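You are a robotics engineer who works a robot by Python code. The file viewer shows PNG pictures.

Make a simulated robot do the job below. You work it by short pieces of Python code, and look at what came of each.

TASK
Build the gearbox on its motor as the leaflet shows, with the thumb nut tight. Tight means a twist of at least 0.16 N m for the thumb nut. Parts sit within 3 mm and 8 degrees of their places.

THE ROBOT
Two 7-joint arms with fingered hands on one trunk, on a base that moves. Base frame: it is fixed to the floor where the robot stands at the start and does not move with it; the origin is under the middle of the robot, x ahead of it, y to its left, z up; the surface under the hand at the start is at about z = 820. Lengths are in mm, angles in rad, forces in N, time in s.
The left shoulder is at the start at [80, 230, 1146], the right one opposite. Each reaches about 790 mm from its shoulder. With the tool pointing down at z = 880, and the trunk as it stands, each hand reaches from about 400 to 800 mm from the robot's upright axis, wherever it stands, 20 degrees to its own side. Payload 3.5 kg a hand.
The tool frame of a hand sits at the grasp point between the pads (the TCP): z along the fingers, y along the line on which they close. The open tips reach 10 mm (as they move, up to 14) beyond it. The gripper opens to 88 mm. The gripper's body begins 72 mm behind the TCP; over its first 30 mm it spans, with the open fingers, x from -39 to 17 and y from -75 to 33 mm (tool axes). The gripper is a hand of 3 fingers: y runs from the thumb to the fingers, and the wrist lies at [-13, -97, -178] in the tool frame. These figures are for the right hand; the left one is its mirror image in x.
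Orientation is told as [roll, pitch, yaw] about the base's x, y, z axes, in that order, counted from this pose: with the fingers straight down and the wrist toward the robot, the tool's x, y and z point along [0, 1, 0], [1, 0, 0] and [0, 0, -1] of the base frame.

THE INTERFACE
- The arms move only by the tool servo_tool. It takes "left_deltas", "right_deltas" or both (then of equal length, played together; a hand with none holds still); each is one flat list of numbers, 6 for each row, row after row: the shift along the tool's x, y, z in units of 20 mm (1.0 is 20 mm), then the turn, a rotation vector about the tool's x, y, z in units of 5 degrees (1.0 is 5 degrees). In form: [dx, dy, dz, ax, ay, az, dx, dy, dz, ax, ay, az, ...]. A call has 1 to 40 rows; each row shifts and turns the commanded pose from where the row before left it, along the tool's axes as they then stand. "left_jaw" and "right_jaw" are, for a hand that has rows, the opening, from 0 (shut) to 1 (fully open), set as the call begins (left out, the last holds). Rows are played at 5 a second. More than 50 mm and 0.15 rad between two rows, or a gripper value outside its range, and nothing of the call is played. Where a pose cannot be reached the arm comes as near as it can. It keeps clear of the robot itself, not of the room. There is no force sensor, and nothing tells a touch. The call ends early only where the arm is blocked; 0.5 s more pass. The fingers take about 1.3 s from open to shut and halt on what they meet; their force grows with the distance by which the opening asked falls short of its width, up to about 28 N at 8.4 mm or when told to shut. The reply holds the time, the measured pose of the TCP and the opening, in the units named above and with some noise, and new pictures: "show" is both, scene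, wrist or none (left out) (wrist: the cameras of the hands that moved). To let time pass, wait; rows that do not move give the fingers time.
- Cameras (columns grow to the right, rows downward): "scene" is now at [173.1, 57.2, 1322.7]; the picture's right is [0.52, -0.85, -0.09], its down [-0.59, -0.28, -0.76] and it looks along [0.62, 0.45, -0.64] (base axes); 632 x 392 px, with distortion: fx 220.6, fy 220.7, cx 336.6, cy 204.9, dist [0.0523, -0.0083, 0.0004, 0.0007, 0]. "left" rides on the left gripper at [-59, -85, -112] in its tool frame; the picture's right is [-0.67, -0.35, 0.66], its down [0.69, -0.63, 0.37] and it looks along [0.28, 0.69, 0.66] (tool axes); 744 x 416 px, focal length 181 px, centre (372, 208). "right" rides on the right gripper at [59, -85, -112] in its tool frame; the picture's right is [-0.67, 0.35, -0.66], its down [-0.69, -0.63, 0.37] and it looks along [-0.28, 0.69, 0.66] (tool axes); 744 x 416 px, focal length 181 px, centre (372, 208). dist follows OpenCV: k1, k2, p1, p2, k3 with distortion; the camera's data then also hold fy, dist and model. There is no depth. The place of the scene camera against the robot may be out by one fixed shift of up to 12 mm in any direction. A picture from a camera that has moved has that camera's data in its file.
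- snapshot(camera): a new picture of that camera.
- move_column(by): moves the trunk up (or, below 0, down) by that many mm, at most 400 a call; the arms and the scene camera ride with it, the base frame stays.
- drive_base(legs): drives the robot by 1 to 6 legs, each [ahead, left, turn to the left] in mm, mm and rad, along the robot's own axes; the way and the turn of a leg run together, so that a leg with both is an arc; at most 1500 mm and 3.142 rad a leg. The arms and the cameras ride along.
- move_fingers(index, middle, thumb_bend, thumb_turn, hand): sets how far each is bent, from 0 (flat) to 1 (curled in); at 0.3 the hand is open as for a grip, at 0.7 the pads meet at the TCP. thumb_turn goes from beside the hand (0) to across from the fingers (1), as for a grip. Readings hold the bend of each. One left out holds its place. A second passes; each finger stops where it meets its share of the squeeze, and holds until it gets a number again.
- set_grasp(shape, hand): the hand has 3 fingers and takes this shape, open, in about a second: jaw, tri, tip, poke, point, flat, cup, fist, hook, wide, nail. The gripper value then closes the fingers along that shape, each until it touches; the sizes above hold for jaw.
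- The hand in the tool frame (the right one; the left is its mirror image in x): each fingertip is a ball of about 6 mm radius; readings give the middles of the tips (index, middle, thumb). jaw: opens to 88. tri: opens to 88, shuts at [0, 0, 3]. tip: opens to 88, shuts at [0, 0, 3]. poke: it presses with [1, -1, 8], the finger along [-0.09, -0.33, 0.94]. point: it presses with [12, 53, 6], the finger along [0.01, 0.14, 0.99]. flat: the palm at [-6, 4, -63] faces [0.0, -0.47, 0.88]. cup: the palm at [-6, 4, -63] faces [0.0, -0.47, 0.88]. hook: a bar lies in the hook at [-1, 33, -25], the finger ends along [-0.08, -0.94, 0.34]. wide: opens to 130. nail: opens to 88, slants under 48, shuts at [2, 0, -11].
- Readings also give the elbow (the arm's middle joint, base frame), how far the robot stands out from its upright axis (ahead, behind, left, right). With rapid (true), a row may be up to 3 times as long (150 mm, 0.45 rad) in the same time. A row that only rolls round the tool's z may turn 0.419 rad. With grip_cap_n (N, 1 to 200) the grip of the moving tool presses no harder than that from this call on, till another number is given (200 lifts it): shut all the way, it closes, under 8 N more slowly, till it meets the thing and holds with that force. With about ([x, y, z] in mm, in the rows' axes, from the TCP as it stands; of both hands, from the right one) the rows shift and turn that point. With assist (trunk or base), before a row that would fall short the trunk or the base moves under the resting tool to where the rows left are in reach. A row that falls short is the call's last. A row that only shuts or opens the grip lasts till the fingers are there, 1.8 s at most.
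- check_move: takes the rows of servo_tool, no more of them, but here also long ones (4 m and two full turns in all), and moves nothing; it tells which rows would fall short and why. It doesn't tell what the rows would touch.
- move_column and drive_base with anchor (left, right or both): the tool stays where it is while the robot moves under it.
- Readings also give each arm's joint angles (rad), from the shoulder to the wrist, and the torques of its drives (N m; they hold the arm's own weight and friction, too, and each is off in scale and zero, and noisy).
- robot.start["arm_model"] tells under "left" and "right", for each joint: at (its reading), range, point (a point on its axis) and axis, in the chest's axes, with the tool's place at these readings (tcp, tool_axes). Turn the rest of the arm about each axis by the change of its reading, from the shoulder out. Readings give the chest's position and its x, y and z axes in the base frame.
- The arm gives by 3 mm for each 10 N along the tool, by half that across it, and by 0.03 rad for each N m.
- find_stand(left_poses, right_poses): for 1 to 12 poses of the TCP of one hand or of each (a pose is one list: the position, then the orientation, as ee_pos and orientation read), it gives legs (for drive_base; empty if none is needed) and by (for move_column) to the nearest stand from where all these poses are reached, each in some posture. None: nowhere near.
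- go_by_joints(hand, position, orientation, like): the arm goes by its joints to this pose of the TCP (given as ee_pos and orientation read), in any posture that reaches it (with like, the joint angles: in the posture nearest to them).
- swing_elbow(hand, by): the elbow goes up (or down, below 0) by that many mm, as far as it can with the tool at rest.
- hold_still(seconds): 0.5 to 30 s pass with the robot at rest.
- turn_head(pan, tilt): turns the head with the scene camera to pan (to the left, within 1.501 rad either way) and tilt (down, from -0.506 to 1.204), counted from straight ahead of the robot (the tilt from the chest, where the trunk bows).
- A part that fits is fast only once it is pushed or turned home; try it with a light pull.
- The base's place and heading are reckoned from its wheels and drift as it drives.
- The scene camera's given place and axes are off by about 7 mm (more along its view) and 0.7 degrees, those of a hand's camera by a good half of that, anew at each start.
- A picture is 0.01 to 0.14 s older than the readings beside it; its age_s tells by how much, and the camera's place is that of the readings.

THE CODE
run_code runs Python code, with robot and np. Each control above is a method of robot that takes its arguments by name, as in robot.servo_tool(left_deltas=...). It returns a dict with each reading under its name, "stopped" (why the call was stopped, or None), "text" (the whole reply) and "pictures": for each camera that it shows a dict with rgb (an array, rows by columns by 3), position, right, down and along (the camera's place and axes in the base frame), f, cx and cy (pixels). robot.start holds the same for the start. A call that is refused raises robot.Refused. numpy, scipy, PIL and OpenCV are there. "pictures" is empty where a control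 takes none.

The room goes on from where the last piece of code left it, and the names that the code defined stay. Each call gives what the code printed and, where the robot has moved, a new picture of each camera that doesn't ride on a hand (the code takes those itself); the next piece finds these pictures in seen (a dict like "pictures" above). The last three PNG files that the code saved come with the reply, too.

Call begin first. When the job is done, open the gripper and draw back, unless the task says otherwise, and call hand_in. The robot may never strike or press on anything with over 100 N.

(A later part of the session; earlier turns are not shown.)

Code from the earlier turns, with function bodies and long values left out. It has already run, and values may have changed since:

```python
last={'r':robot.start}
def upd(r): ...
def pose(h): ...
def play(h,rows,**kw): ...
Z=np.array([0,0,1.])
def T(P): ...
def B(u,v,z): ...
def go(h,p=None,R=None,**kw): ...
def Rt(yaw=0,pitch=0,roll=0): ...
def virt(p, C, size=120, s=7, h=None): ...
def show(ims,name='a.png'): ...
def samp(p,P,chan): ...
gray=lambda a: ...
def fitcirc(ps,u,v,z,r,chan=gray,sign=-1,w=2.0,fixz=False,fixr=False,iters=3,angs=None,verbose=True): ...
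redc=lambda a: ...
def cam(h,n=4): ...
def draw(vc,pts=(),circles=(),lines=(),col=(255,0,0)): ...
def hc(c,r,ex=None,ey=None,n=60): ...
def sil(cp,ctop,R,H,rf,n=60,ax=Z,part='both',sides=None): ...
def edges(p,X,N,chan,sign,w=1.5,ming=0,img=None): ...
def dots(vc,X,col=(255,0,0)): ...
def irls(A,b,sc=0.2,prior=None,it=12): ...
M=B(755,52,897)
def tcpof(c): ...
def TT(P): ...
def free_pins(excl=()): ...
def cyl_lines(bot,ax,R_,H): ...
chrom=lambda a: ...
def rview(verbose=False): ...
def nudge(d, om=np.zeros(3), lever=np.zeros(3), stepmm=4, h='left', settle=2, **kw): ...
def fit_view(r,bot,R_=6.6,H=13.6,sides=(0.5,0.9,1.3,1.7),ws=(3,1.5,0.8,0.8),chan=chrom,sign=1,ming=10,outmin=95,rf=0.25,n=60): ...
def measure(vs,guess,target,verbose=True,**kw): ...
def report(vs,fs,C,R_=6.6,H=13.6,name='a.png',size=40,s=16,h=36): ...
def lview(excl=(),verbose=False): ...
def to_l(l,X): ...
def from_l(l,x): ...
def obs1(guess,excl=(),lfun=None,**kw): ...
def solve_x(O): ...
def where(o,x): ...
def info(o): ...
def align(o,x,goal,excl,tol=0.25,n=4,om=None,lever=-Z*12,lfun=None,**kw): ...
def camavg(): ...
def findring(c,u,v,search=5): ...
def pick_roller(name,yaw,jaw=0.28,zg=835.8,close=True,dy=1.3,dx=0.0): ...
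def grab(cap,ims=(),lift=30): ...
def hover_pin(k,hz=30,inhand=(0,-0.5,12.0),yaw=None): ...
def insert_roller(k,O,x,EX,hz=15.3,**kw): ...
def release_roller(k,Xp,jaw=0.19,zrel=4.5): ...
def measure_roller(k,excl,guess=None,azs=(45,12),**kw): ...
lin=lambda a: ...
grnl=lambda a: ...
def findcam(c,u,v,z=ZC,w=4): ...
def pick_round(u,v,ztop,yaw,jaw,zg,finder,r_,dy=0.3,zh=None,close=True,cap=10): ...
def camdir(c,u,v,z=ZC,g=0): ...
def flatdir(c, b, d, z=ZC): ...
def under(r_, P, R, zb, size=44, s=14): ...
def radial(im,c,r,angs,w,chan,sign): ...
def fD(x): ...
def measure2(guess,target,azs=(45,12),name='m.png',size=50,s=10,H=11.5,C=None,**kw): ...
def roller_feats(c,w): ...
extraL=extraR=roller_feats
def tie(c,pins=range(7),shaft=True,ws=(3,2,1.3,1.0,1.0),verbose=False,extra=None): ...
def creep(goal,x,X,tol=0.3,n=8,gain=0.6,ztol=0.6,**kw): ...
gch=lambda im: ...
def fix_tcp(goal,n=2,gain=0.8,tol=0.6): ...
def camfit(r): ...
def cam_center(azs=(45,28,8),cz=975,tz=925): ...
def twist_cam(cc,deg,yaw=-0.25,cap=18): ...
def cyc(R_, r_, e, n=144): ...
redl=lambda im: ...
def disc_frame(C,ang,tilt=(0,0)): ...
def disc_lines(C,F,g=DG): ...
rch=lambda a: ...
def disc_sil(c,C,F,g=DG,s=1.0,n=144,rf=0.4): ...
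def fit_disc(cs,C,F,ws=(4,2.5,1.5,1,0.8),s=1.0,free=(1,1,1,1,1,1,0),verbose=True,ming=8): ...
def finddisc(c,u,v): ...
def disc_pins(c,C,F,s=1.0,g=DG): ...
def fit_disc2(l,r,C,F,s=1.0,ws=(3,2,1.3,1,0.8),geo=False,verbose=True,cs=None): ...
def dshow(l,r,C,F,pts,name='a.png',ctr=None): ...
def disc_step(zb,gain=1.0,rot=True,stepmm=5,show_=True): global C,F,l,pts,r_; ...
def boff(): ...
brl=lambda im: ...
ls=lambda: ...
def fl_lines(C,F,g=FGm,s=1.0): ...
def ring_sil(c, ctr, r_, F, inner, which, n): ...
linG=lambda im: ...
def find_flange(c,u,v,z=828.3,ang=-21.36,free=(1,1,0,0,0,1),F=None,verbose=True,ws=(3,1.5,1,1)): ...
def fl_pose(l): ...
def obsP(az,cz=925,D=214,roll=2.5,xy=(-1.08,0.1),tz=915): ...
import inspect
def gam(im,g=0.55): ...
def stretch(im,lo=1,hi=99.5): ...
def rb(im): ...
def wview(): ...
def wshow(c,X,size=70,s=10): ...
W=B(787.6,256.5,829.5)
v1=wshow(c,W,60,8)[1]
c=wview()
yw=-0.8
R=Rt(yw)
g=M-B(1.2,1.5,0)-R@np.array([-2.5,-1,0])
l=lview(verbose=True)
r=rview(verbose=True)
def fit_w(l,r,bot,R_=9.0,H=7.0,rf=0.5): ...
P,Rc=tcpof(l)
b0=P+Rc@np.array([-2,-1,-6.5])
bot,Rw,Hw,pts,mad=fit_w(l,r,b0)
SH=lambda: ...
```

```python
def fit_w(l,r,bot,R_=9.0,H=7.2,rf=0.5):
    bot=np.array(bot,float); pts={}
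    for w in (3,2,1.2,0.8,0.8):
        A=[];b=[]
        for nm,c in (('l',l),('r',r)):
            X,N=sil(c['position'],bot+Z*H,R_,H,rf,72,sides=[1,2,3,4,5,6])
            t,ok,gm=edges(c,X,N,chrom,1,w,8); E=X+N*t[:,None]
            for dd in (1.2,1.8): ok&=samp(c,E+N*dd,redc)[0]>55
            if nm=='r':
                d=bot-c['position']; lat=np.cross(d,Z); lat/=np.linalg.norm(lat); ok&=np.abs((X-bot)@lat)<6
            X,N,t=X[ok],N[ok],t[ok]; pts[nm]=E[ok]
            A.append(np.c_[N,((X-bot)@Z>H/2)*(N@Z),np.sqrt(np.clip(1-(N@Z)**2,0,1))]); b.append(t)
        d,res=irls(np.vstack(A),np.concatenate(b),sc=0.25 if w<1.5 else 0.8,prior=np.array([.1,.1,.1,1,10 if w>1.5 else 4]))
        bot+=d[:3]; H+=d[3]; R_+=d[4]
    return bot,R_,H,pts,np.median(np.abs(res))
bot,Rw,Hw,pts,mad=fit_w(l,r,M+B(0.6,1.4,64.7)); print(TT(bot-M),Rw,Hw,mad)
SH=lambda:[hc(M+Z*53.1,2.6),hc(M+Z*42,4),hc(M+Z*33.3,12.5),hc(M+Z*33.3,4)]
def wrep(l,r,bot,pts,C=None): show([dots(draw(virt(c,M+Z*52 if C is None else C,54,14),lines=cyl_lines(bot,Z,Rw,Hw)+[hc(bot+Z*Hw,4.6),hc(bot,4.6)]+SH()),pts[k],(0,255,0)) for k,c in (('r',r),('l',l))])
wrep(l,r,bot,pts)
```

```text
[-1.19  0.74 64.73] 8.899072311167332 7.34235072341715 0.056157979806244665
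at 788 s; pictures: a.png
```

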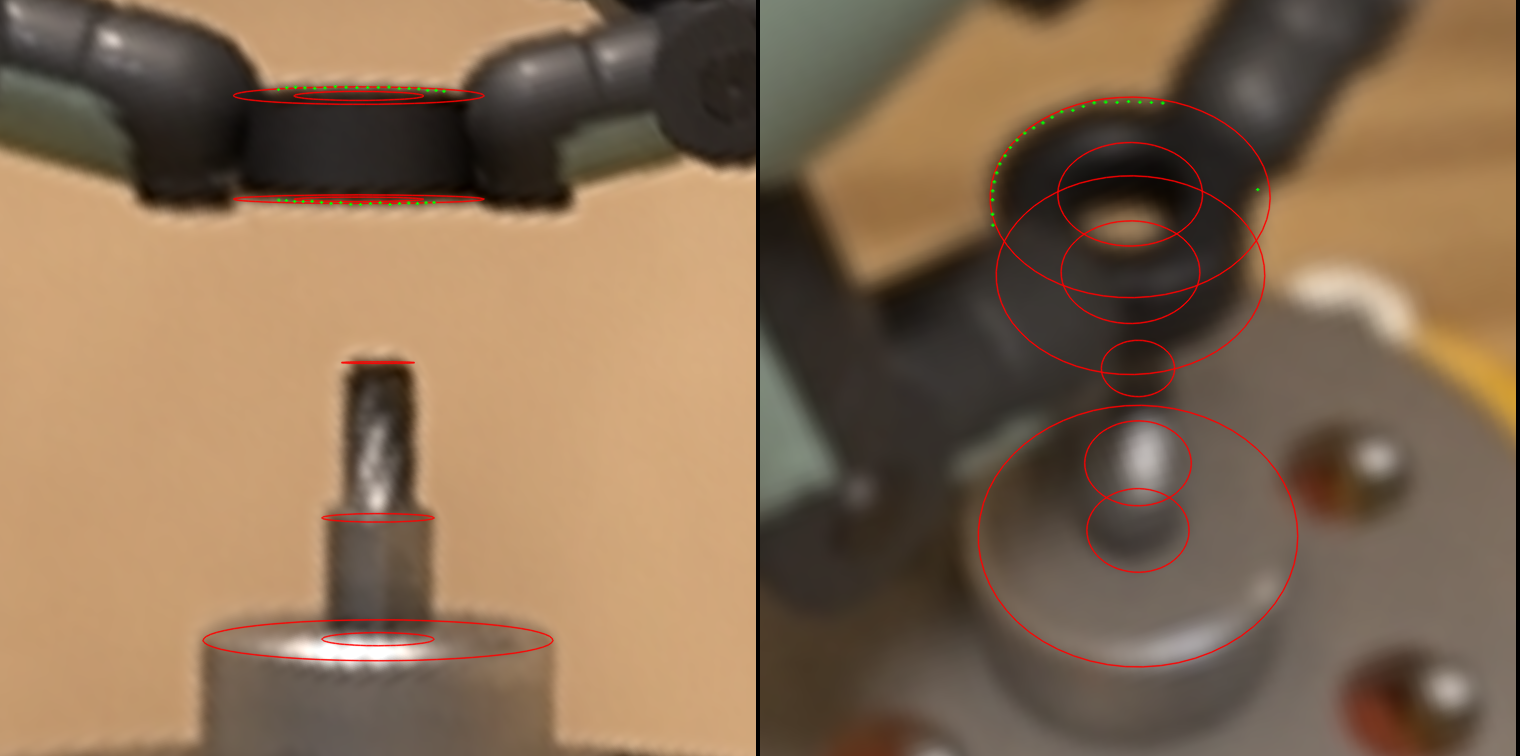

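```python
Rw=8.8
nudge(B(1.2,-0.7,-9)-B(0,0,0),stepmm=3,settle=3)
l=lview(); r=rview(); bot,_,Hw,pts,mad=fit_w(l,r,M+Z*55.7); print(TT(bot-M),_,Hw,mad,TT(l['off']))
wrep(l,r,bot,pts)
show([virt(r,M+Z*52,54,14),virt(l,M+Z*52,54,14)],'b.png')
```

```text
[ 0.91 -0.81 56.89] 8.941587653492913 7.35797765036714 0.07455244111692728 [1.92 1.48 0.61]
at 789 s; pictures: scene, a.png, b.png
```

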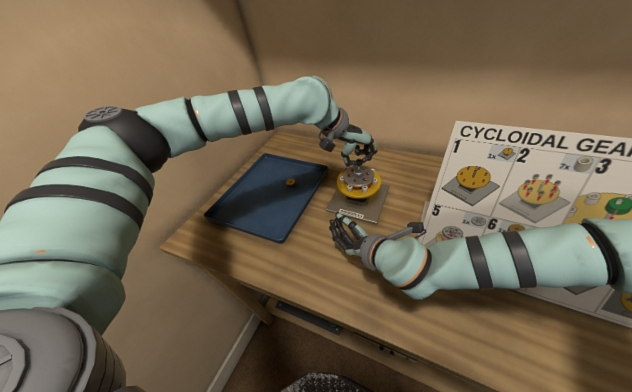

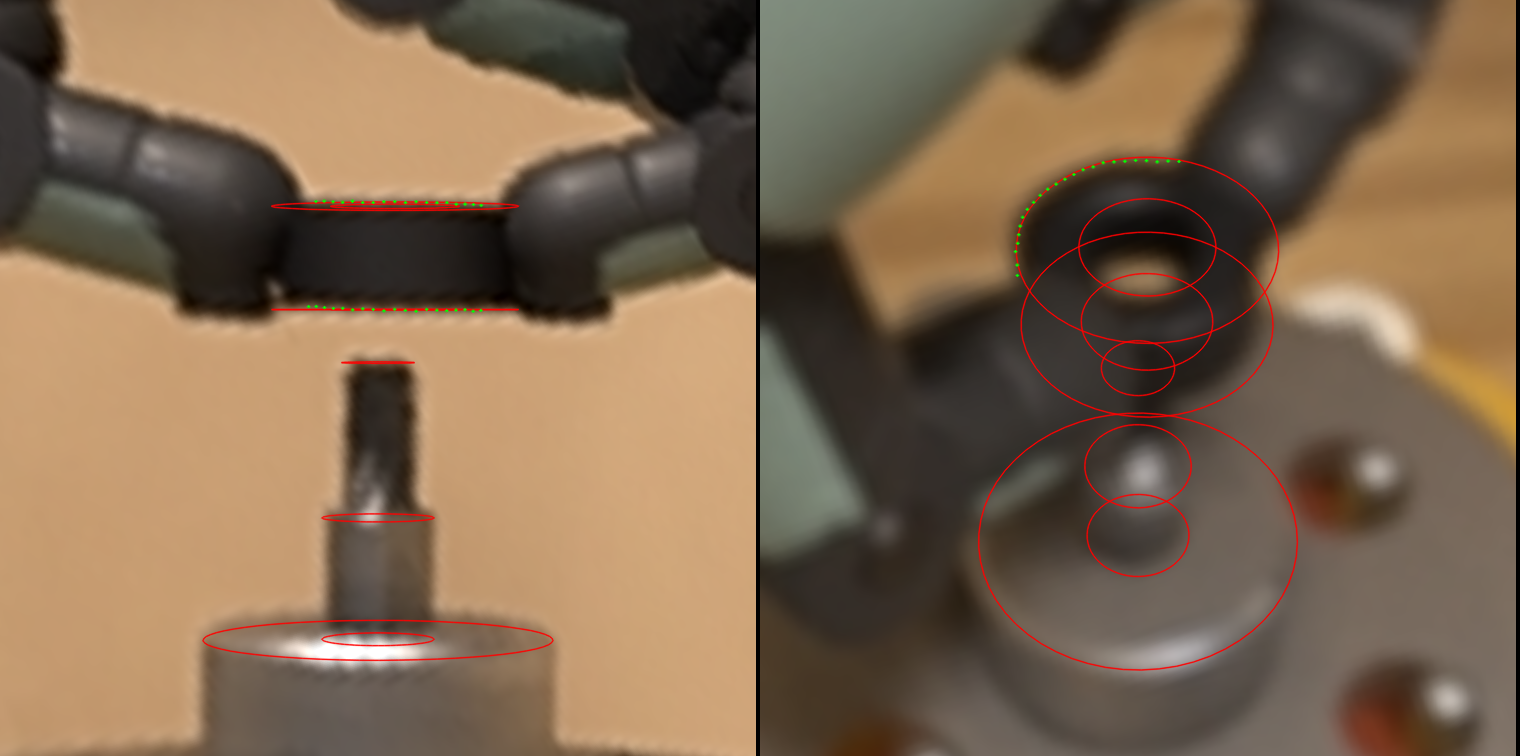

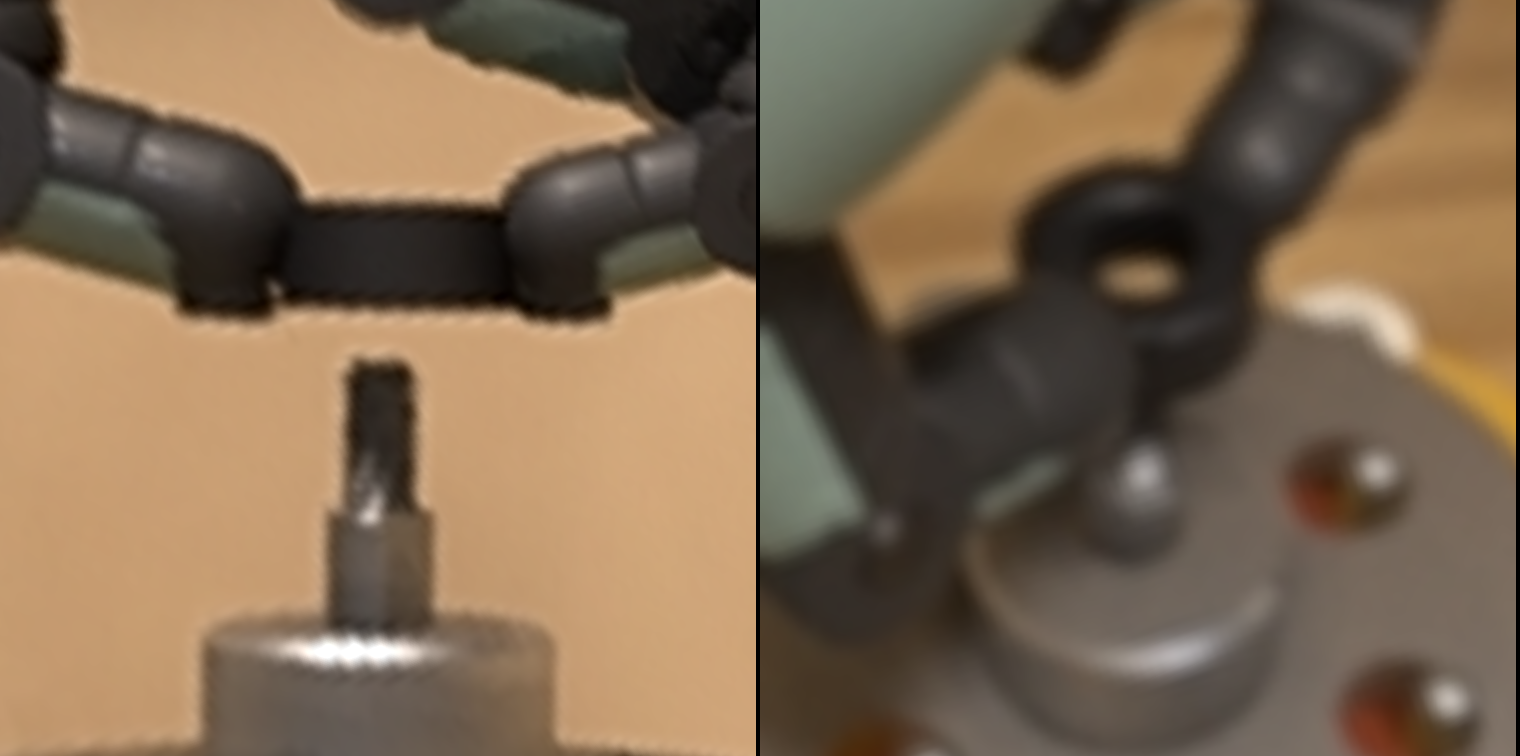

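```python
def wl(z):
    global l,r,bot,pts,Hw
    l=lview(); r=rview(); bot,_,Hw,pts,mad=fit_w(l,r,M+Z*z); print(TT(bot-M),round(_,2),round(Hw,2),round(mad,2),last['r']['left_gripper_width'],last['r']['left_joint torques'])
nudge(B(-0.7,0.4,-2.2)-B(0,0,0),stepmm=3,settle=3); wl(54.7)
wrep(l,r,bot,pts)
```

```text
[-0.22  0.57 54.21] 8.95 7.36 0.05 14.2 [13.19, 4.99, 6.34, -0.34, 0.06, 0.33, 0.05]
at 790 s; pictures: scene, a.png
```

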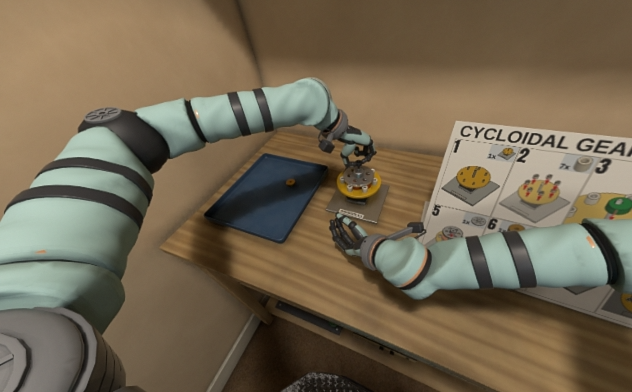

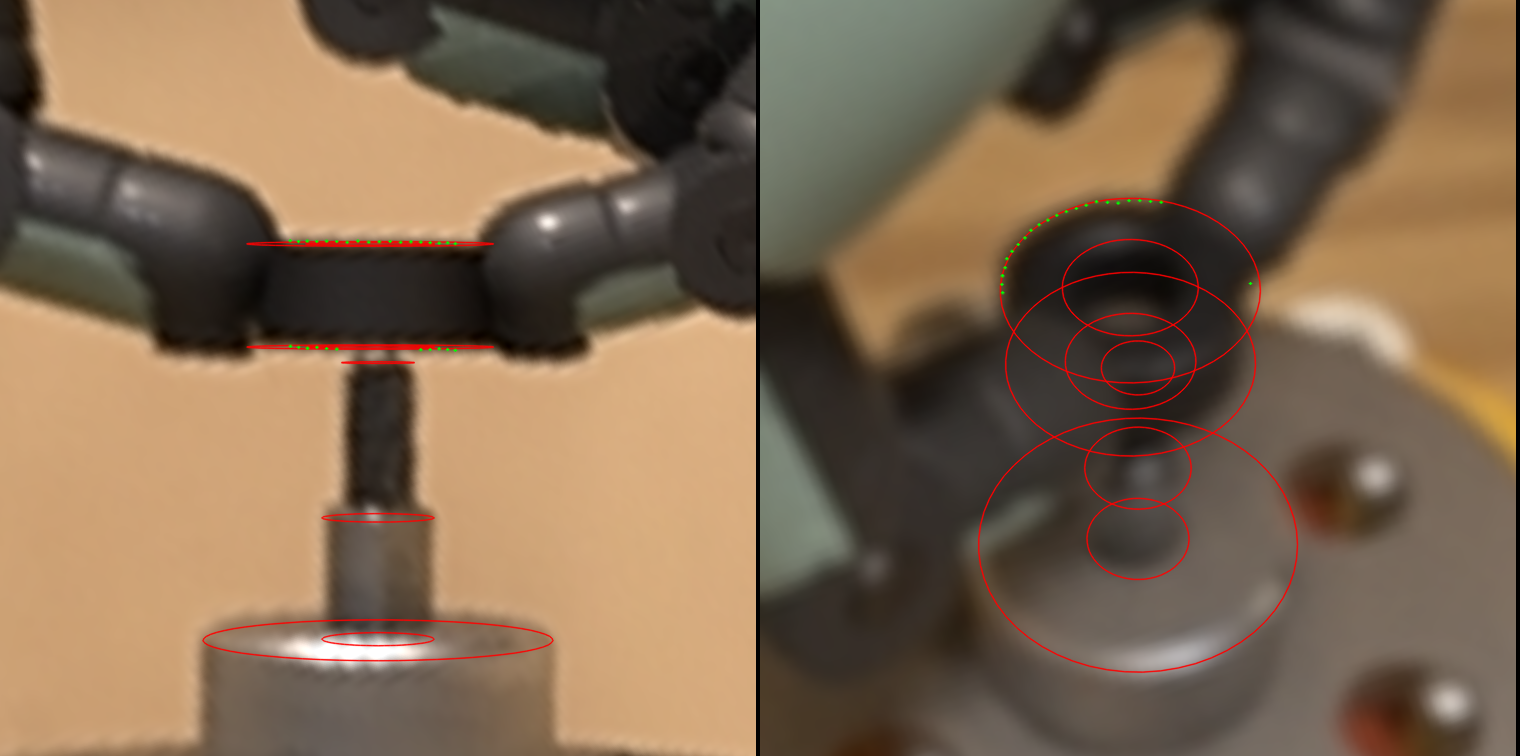

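```python
nudge(B(0.1,-0.4,-5)-B(0,0,0),stepmm=2,settle=3); wl(49.2)
a1=virt(r,M+Z*48,54,14)
nudge(B(0,0,-5)-B(0,0,0),stepmm=2,settle=3); wl(44.2)
wrep(l,r,bot,pts,C=M+Z*46); show([a1,virt(l,M+Z*46,54,14)],'b.png')
```

```text
[-0.06  0.21 49.05] 8.99 7.24 0.07 13.5 [13.01, 5.63, 6.34, -0.31, 0.05, 0.32, 0.05]
[ 0.54  0.81 44.39] 9.0 7.18 0.05 13.5 [12.88, 5.59, 6.42, -0.42, -0.01, 0.33, 0.05]
at 793 s; pictures: scene, a.png, b.png
```

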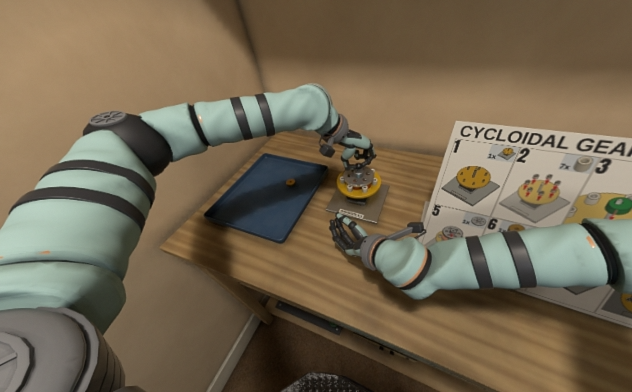

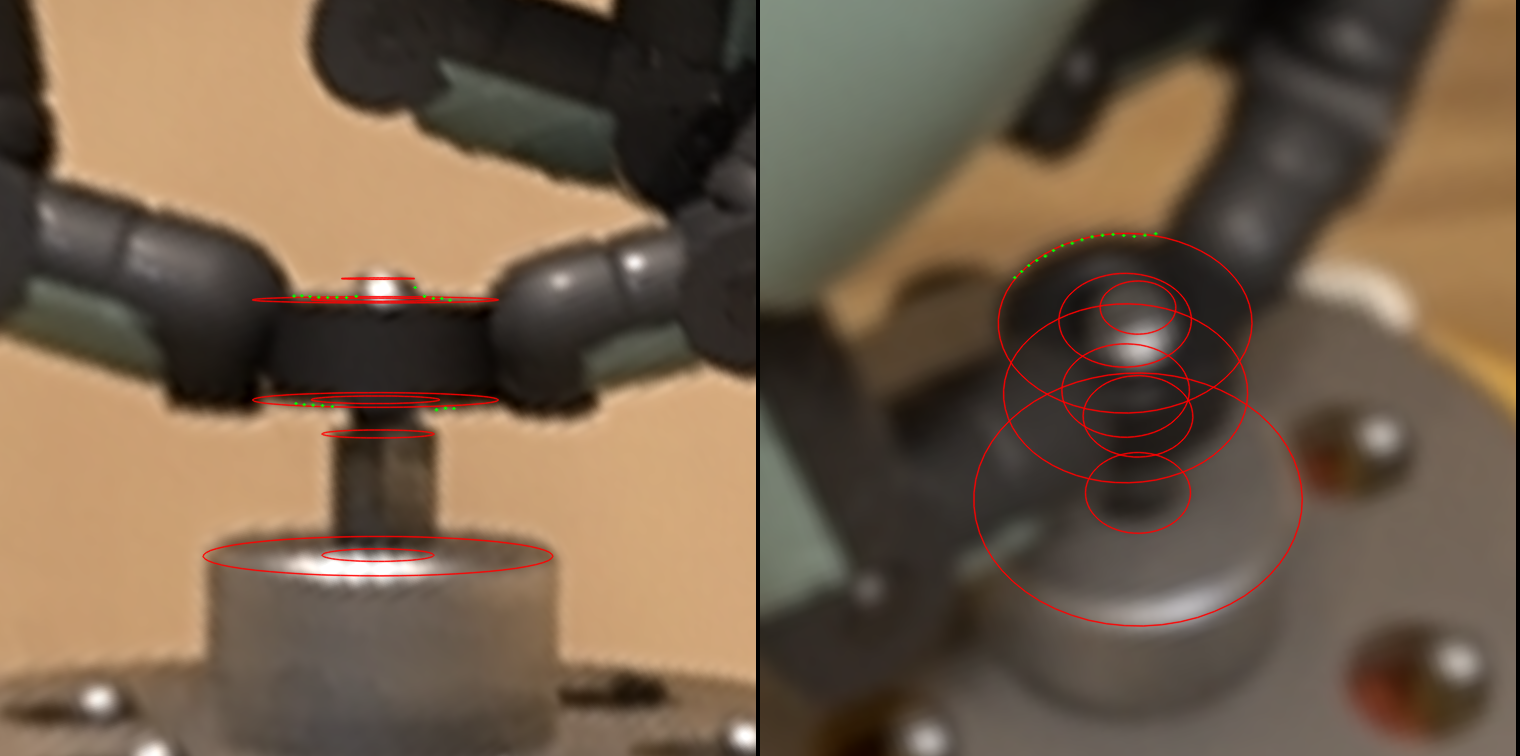

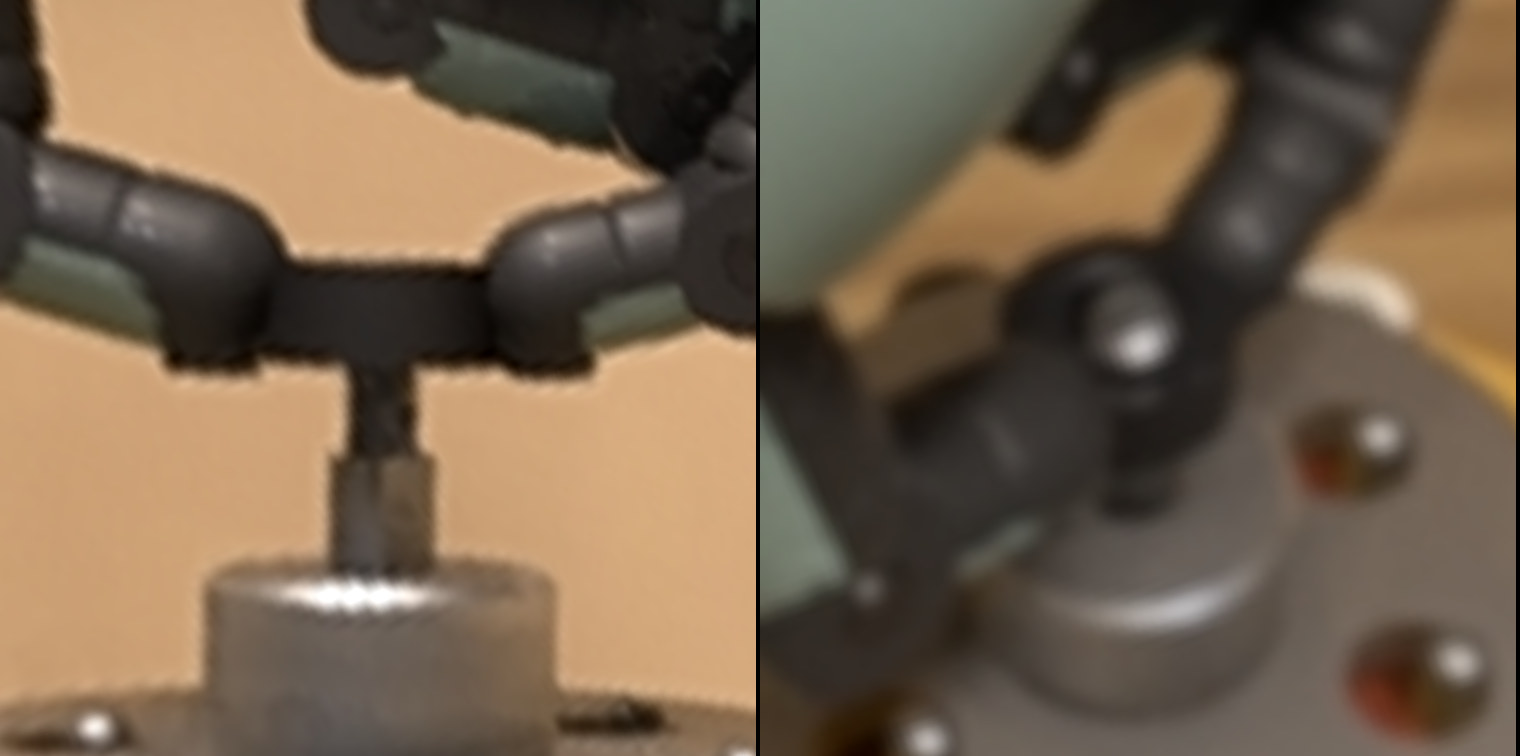

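```python
nudge(B(-0.25,-0.5,-1.2)-B(0,0,0),stepmm=2,settle=3); wl(43.2)
a1=virt(r,M+Z*44,54,10); a2=virt(l,M+Z*44,54,10)
nudge(B(0,0,-3)-B(0,0,0),stepmm=1,settle=3); wl(40.2)
show([virt(r,M+Z*44,54,14),virt(l,M+Z*44,54,14)]); show([a1,a2],'b.png')
```

```text
[-0.   -0.56 42.68] 9.0 7.2 0.07 13.5 [12.84, 5.38, 6.41, -0.38, 0.04, 0.33, 0.04]
[ 0.41  0.29 40.35] 9.0 7.31 0.07 13.6 [12.73, 5.66, 6.49, 0.09, -0.01, 0.47, 0.07]
at 795 s; pictures: scene, a.png, b.png
```

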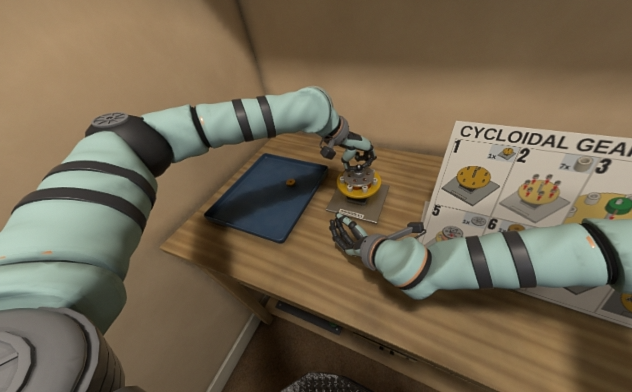

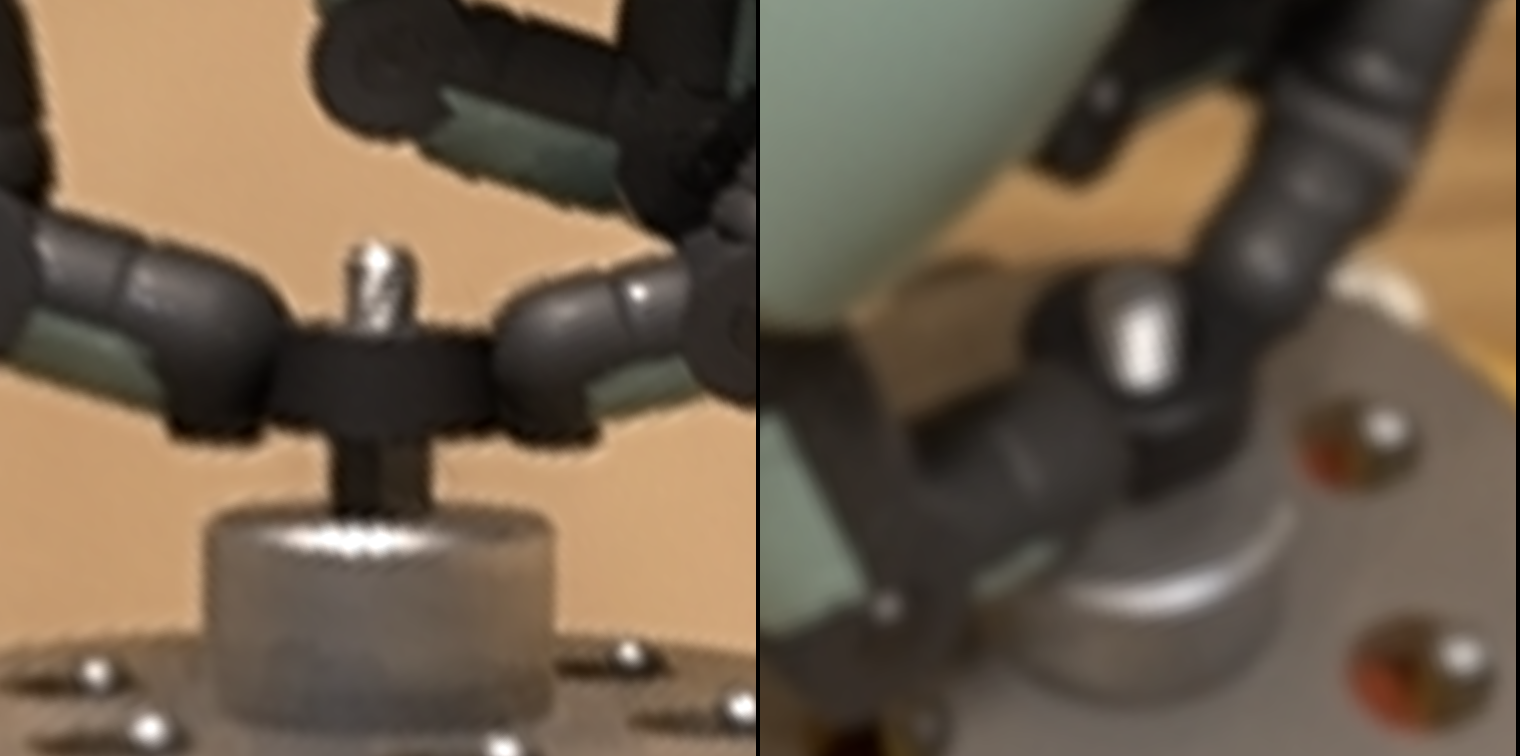

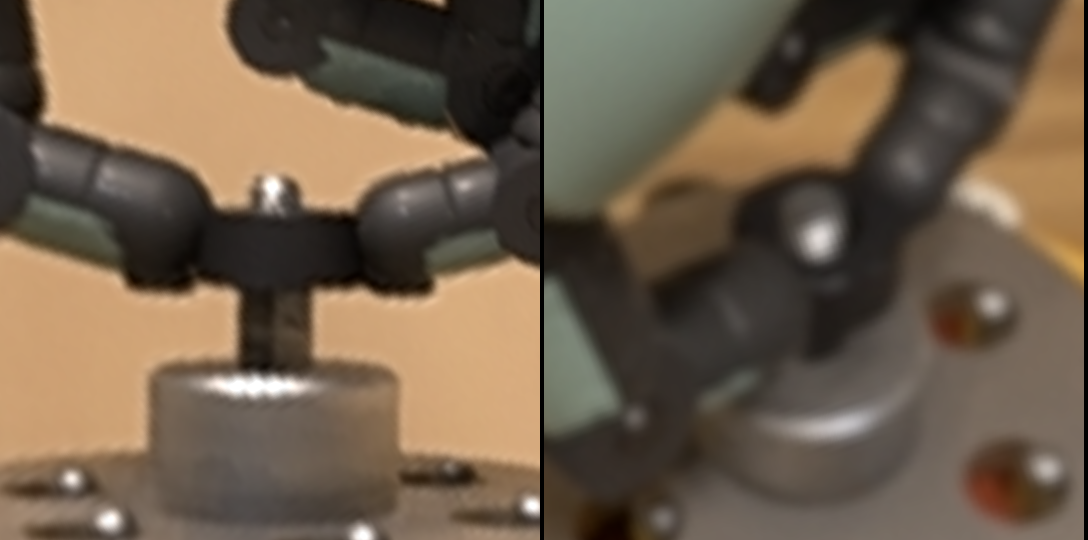

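```python
nudge(-Z*3,stepmm=1.5,settle=3); wl(37.3); a1=virt(r,M+Z*42,54,10)
nudge(-Z*2.6,stepmm=1.3,settle=3); wl(34.7); a2=virt(r,M+Z*42,54,10)
show([a1,a2,virt(l,M+Z*42,54,10)])
```

```text
[ 3.36  1.79 37.54] 9.01 7.2 0.13 13.5 [13.02, 5.14, 6.52, -0.06, 0.11, 0.44, 0.06]
[-3.47  3.69 36.92] 9.0 7.22 0.05 8.8 [12.09, 5.01, 5.86, -0.32, -0.13, 0.33, 0.05]
at 798 s; pictures: scene, a.png
```

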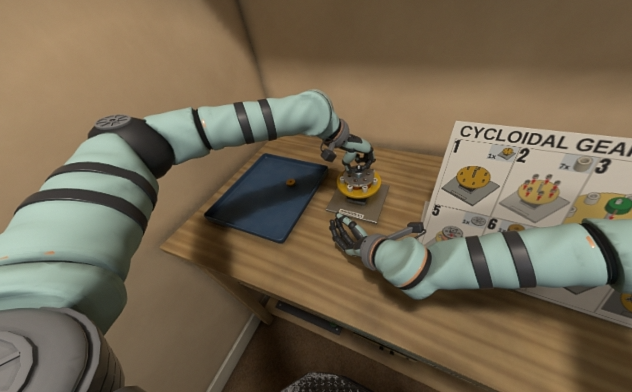

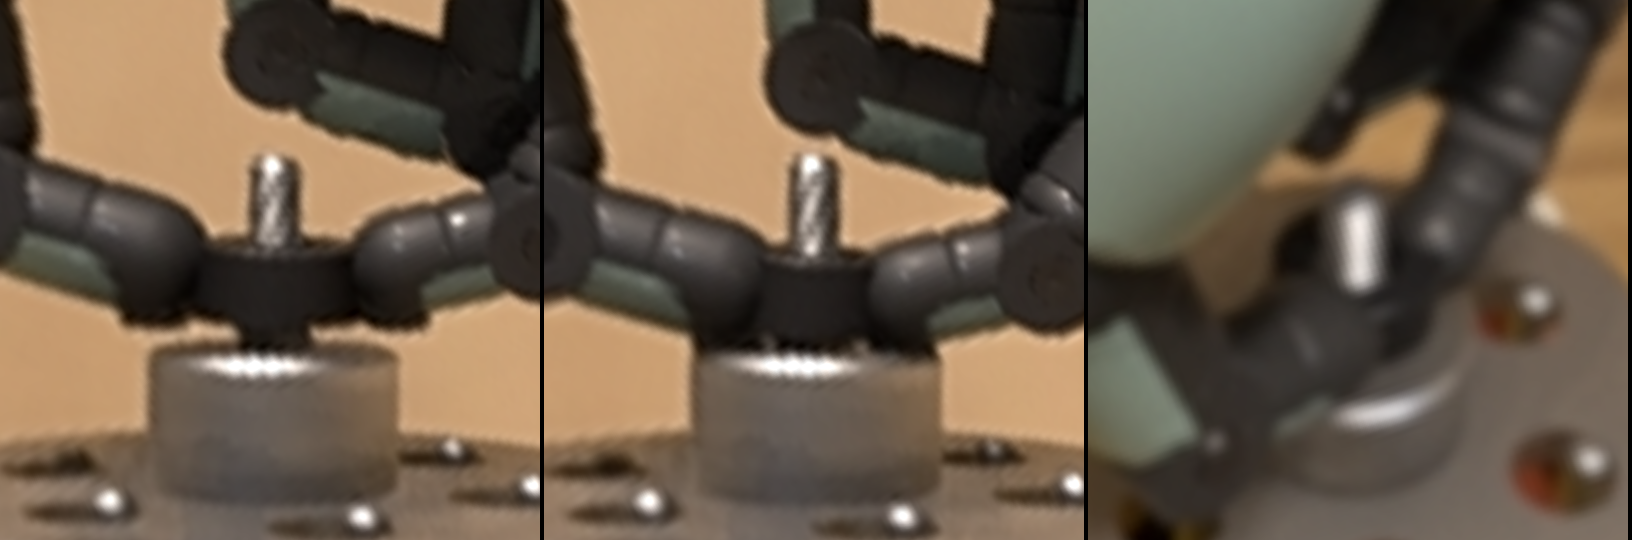

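```python
play('left',[[0]*6]*3,left_jaw=0.36); print(last['r']['left_gripper_width'])
r=rview(); a1=virt(r,M+Z*42,54,14)
nudge(Z*40,stepmm=6)
r=rview(); l=lview()
show([a1,draw(virt(r,M+Z*42,54,14),lines=SH())]); show([virt(l,M+Z*30,110,7),virt(r,M+Z*30,110,7)],'b.png')
```

```text
31.6
at 802 s; pictures: scene, a.png, b.png
```

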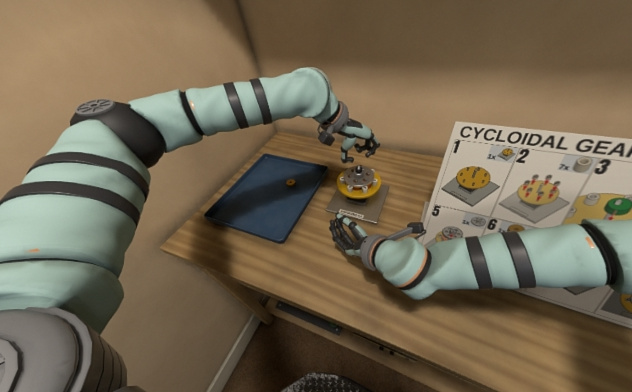

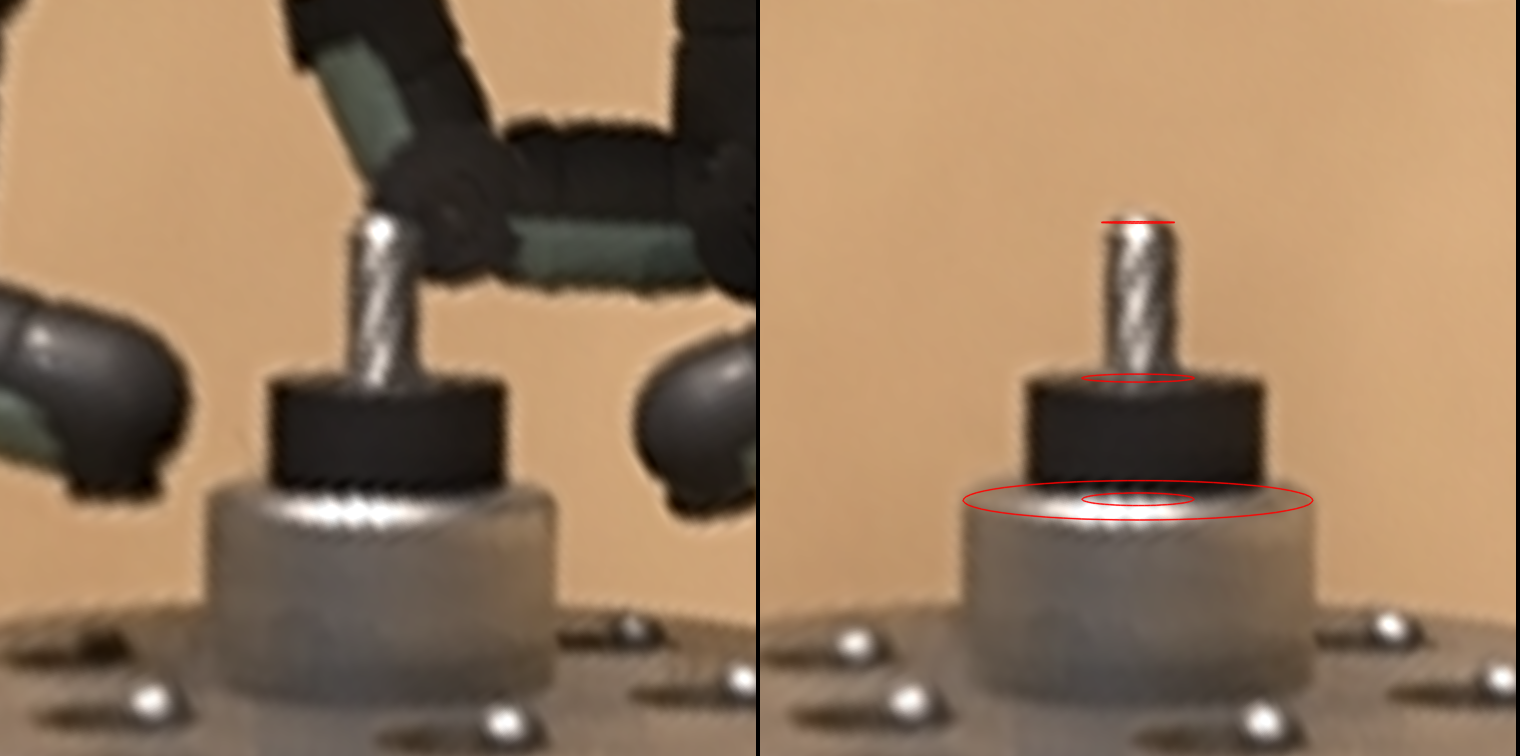

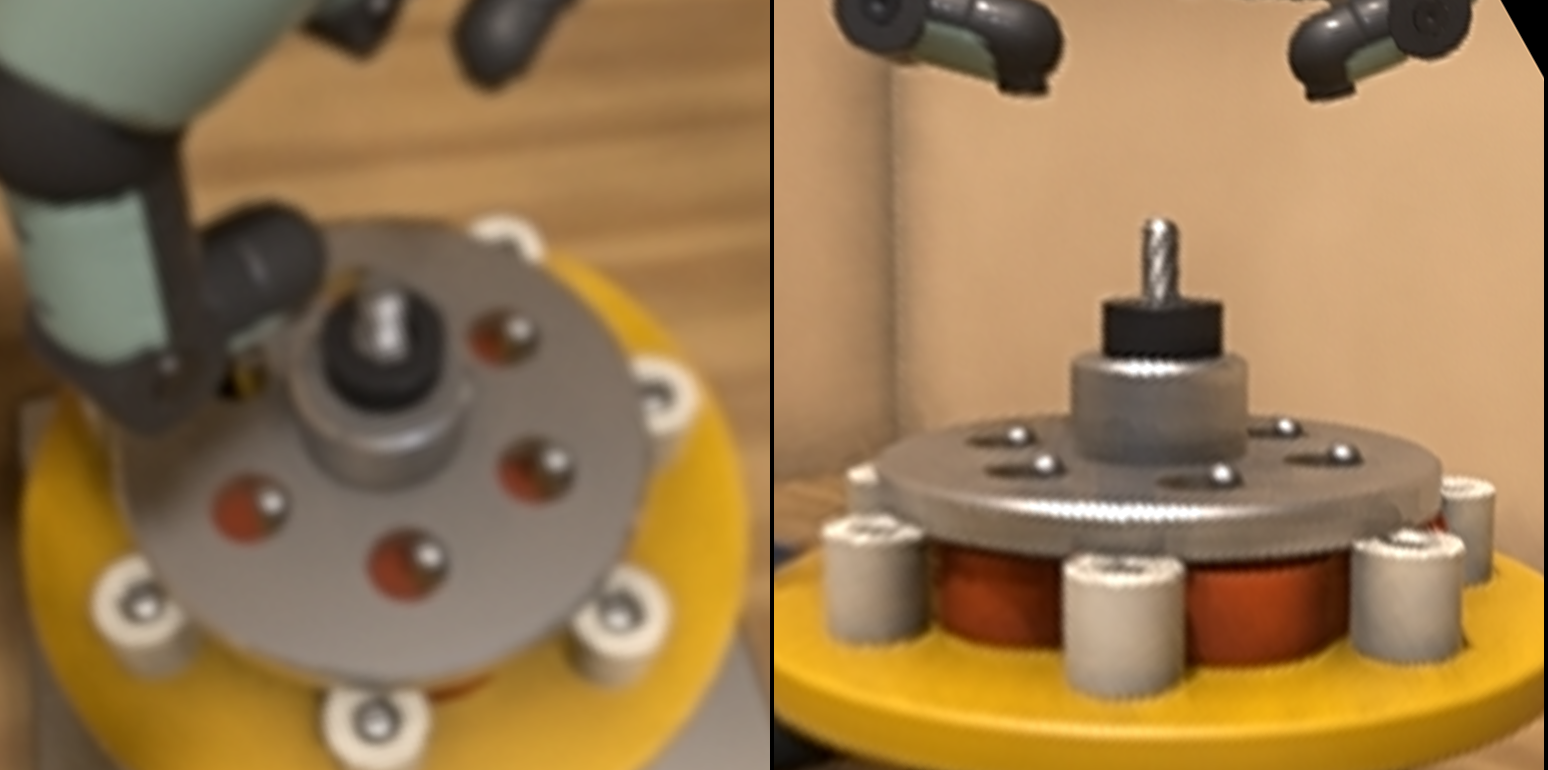

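```python
P,R=pose('left'); go('left',P+Z*25,R,step=15)
go('left',B(745,200,990),Rt(0.0),step=25)
upd(robot.set_grasp(shape='tri',hand='left'))
go('left',B(740.5,273.7,930),Rt(0.3),step=25,jaw=0.5)
def find_nut(c,u,v):
    x=fitcirc([c],u,v,836.7,13.6,chan=lambda im: im[...,0],sign=-1,fixz=True,w=3.0)
    return B(*x[:3])
pick_round(740.5,273.7,836.7,0.3,0.5,838.3,find_nut,13.7,dy=-0.3,close=False)
```

```text
u,v,z,r [740.14 274.47 836.7   14.13] n [48] mad 0.11
found [740.1 274.5 836.7] tcp [740.  273.  857.4] elbow [ 396.1  366.7 1141.7]
u,v,z,r [740.8  274.14 836.7   14.09] n [48] mad 0.18
in tool [0.7  2.1  1.34] z 838.0
at 811 s; pictures: scene, a.png
```

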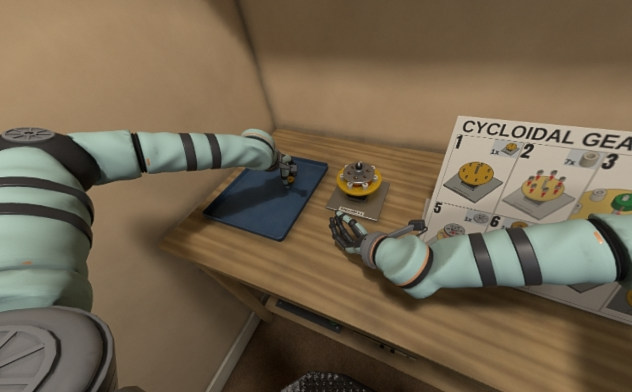

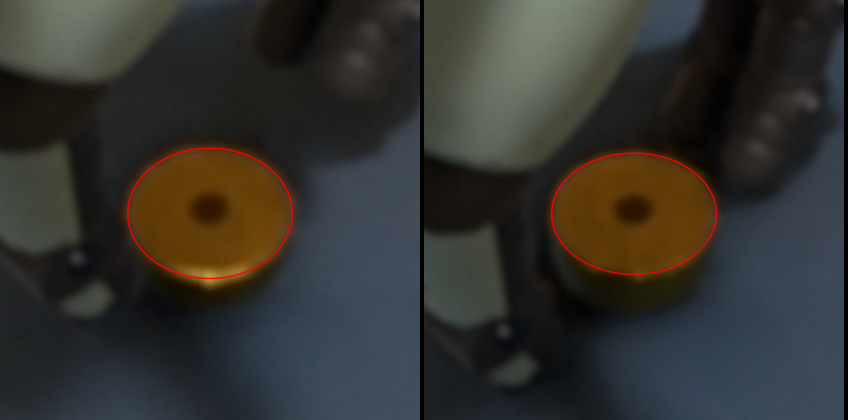

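```python
P,R=pose('left'); nudge(R@np.array([0.4,1.3,0.8]),settle=3)
c=camavg(); X=find_nut(c,740.6,274.2); P,Rc=tcpof(c); print('in tool',Rc.T@(X-P),T(P))
vc=virt(c,X-Z*4,60,8); vc['rgb']=gam(vc['rgb'])
v1=draw(vc,lines=[hc(X,14),hc(X-Z*8,14),hc(X-Z*13,14)])
grab(10,[vc,v1],lift=25)
```

```text
u,v,z,r [740.29 274.9  836.7   14.09] n [48] mad 0.11
in tool [-0.08  1.45  0.34] [738.9 274.5 837. ]
width 20.9 19.5 [[-7.9, 15.4, 4.4], [7.2, 16.1, 2.3], [-0.2, -18.3, 2.9]]
at 817 s; pictures: scene, p.png
```

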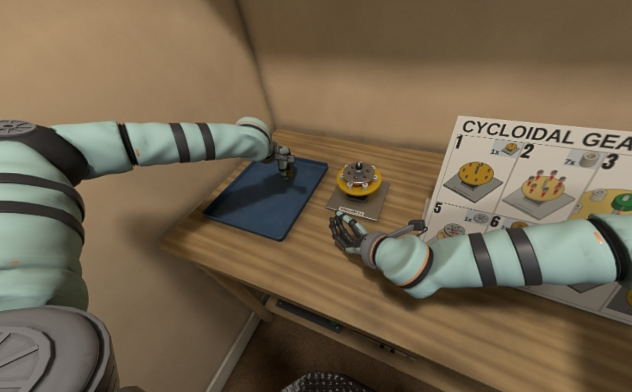

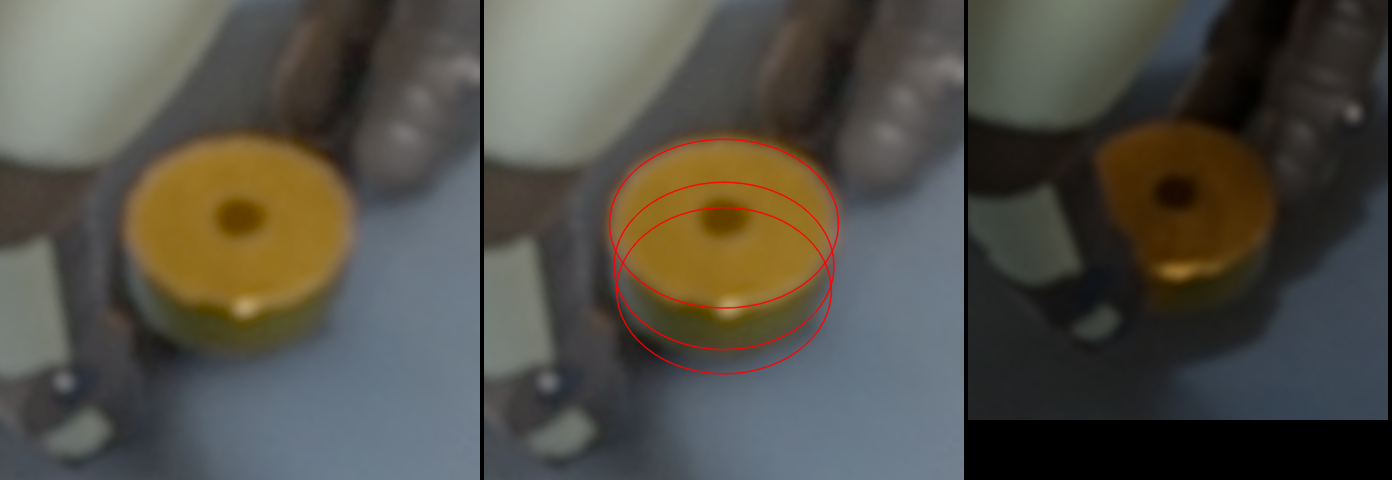

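```python
P,R=pose('left'); go('left',P+Z*130,R,step=20)
go('left',B(760,130,992),Rt(0.0),step=20,astep=0.1)
R=Rt(-0.8); g=M-B(1.2,1.5,0); g[2]=992
go('left',g,R,step=20,astep=0.1); g[2]=972; go('left',g,R,step=8)
r=rview(); l=lview(); print(last['r']['left_gripper_width'],last['r']['left_fingertips'])
show([virt(r,M+Z*62,54,14),virt(l,M+Z*68,60,12)])
```

```text
21.9 [[-6.9, 13.8, 3.1], [7.5, 14.6, 1.7], [-0.5, -18.7, 2.2]]
at 824 s; pictures: scene, a.png
```

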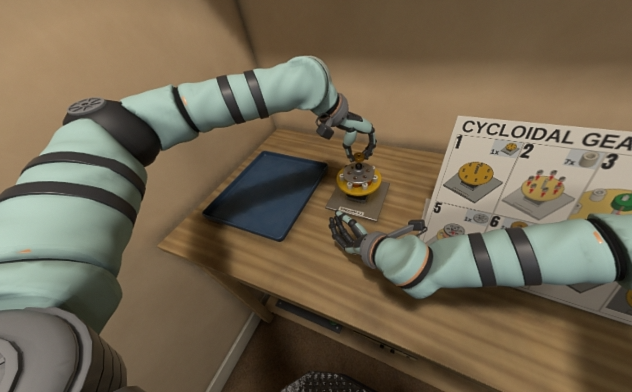

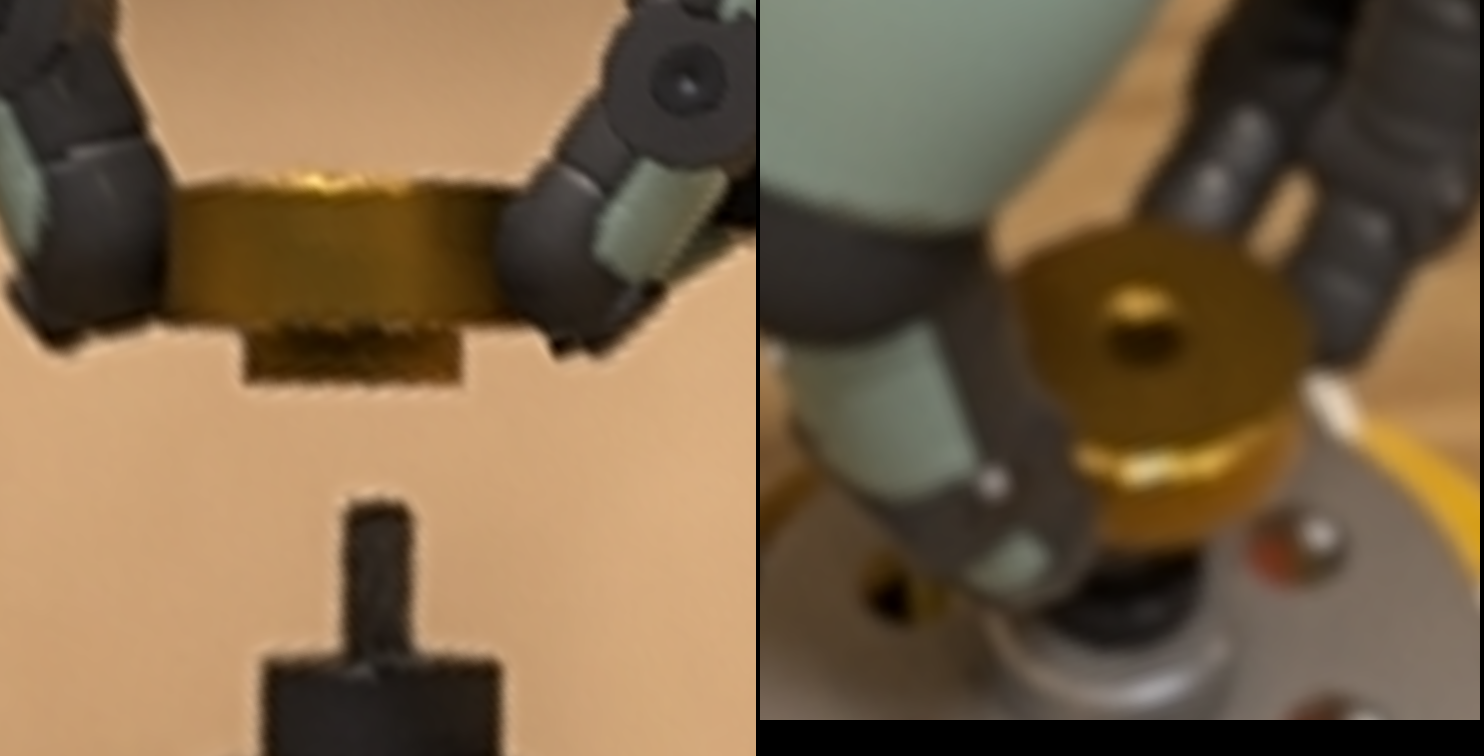

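```python
blu=lambda a:a[...,2]
NK=dict(R_=7.9,rf=0.25,sides=(0.6,1.0,1.4,1.8,2.2),chan=blu,outmin=85)
f0=fit_view(r,M+B(-1.2,1.2,62),H=4,**NK); print(TT(f0['bot']-M),f0['roll'],f0['R'],f0['nl'],f0['nr'])
P,R=pose('left'); go('left',P,Rt(0.8),astep=0.1); print(T(last['r']['left_elbow']),last['r']['left_joint angles'])
P,R=pose('left')
O,x=measure2(P+R@np.array([0,-1,13.3]),M+Z*56,azs=(45,10),H=4,**NK)
```

```text
[-1.26  1.27 61.63] 0.42394788619333573 7.802294480044038 10 10
[ 514.1  216.3 1208.5] [1.871, 0.901, -1.611, 1.637, 1.817, -1.901, 2.564]
miss [0.21, 0.11, 0.13] [(2.1, 7.72, 6, 6), (1.1, 7.66, 10, 10), (0.4, 7.8, 6, 6)] off [-2.69 -2.23  4.25] in tool [-0.46 -0.66 11.59]
at 833 s; pictures: scene, m.png
```

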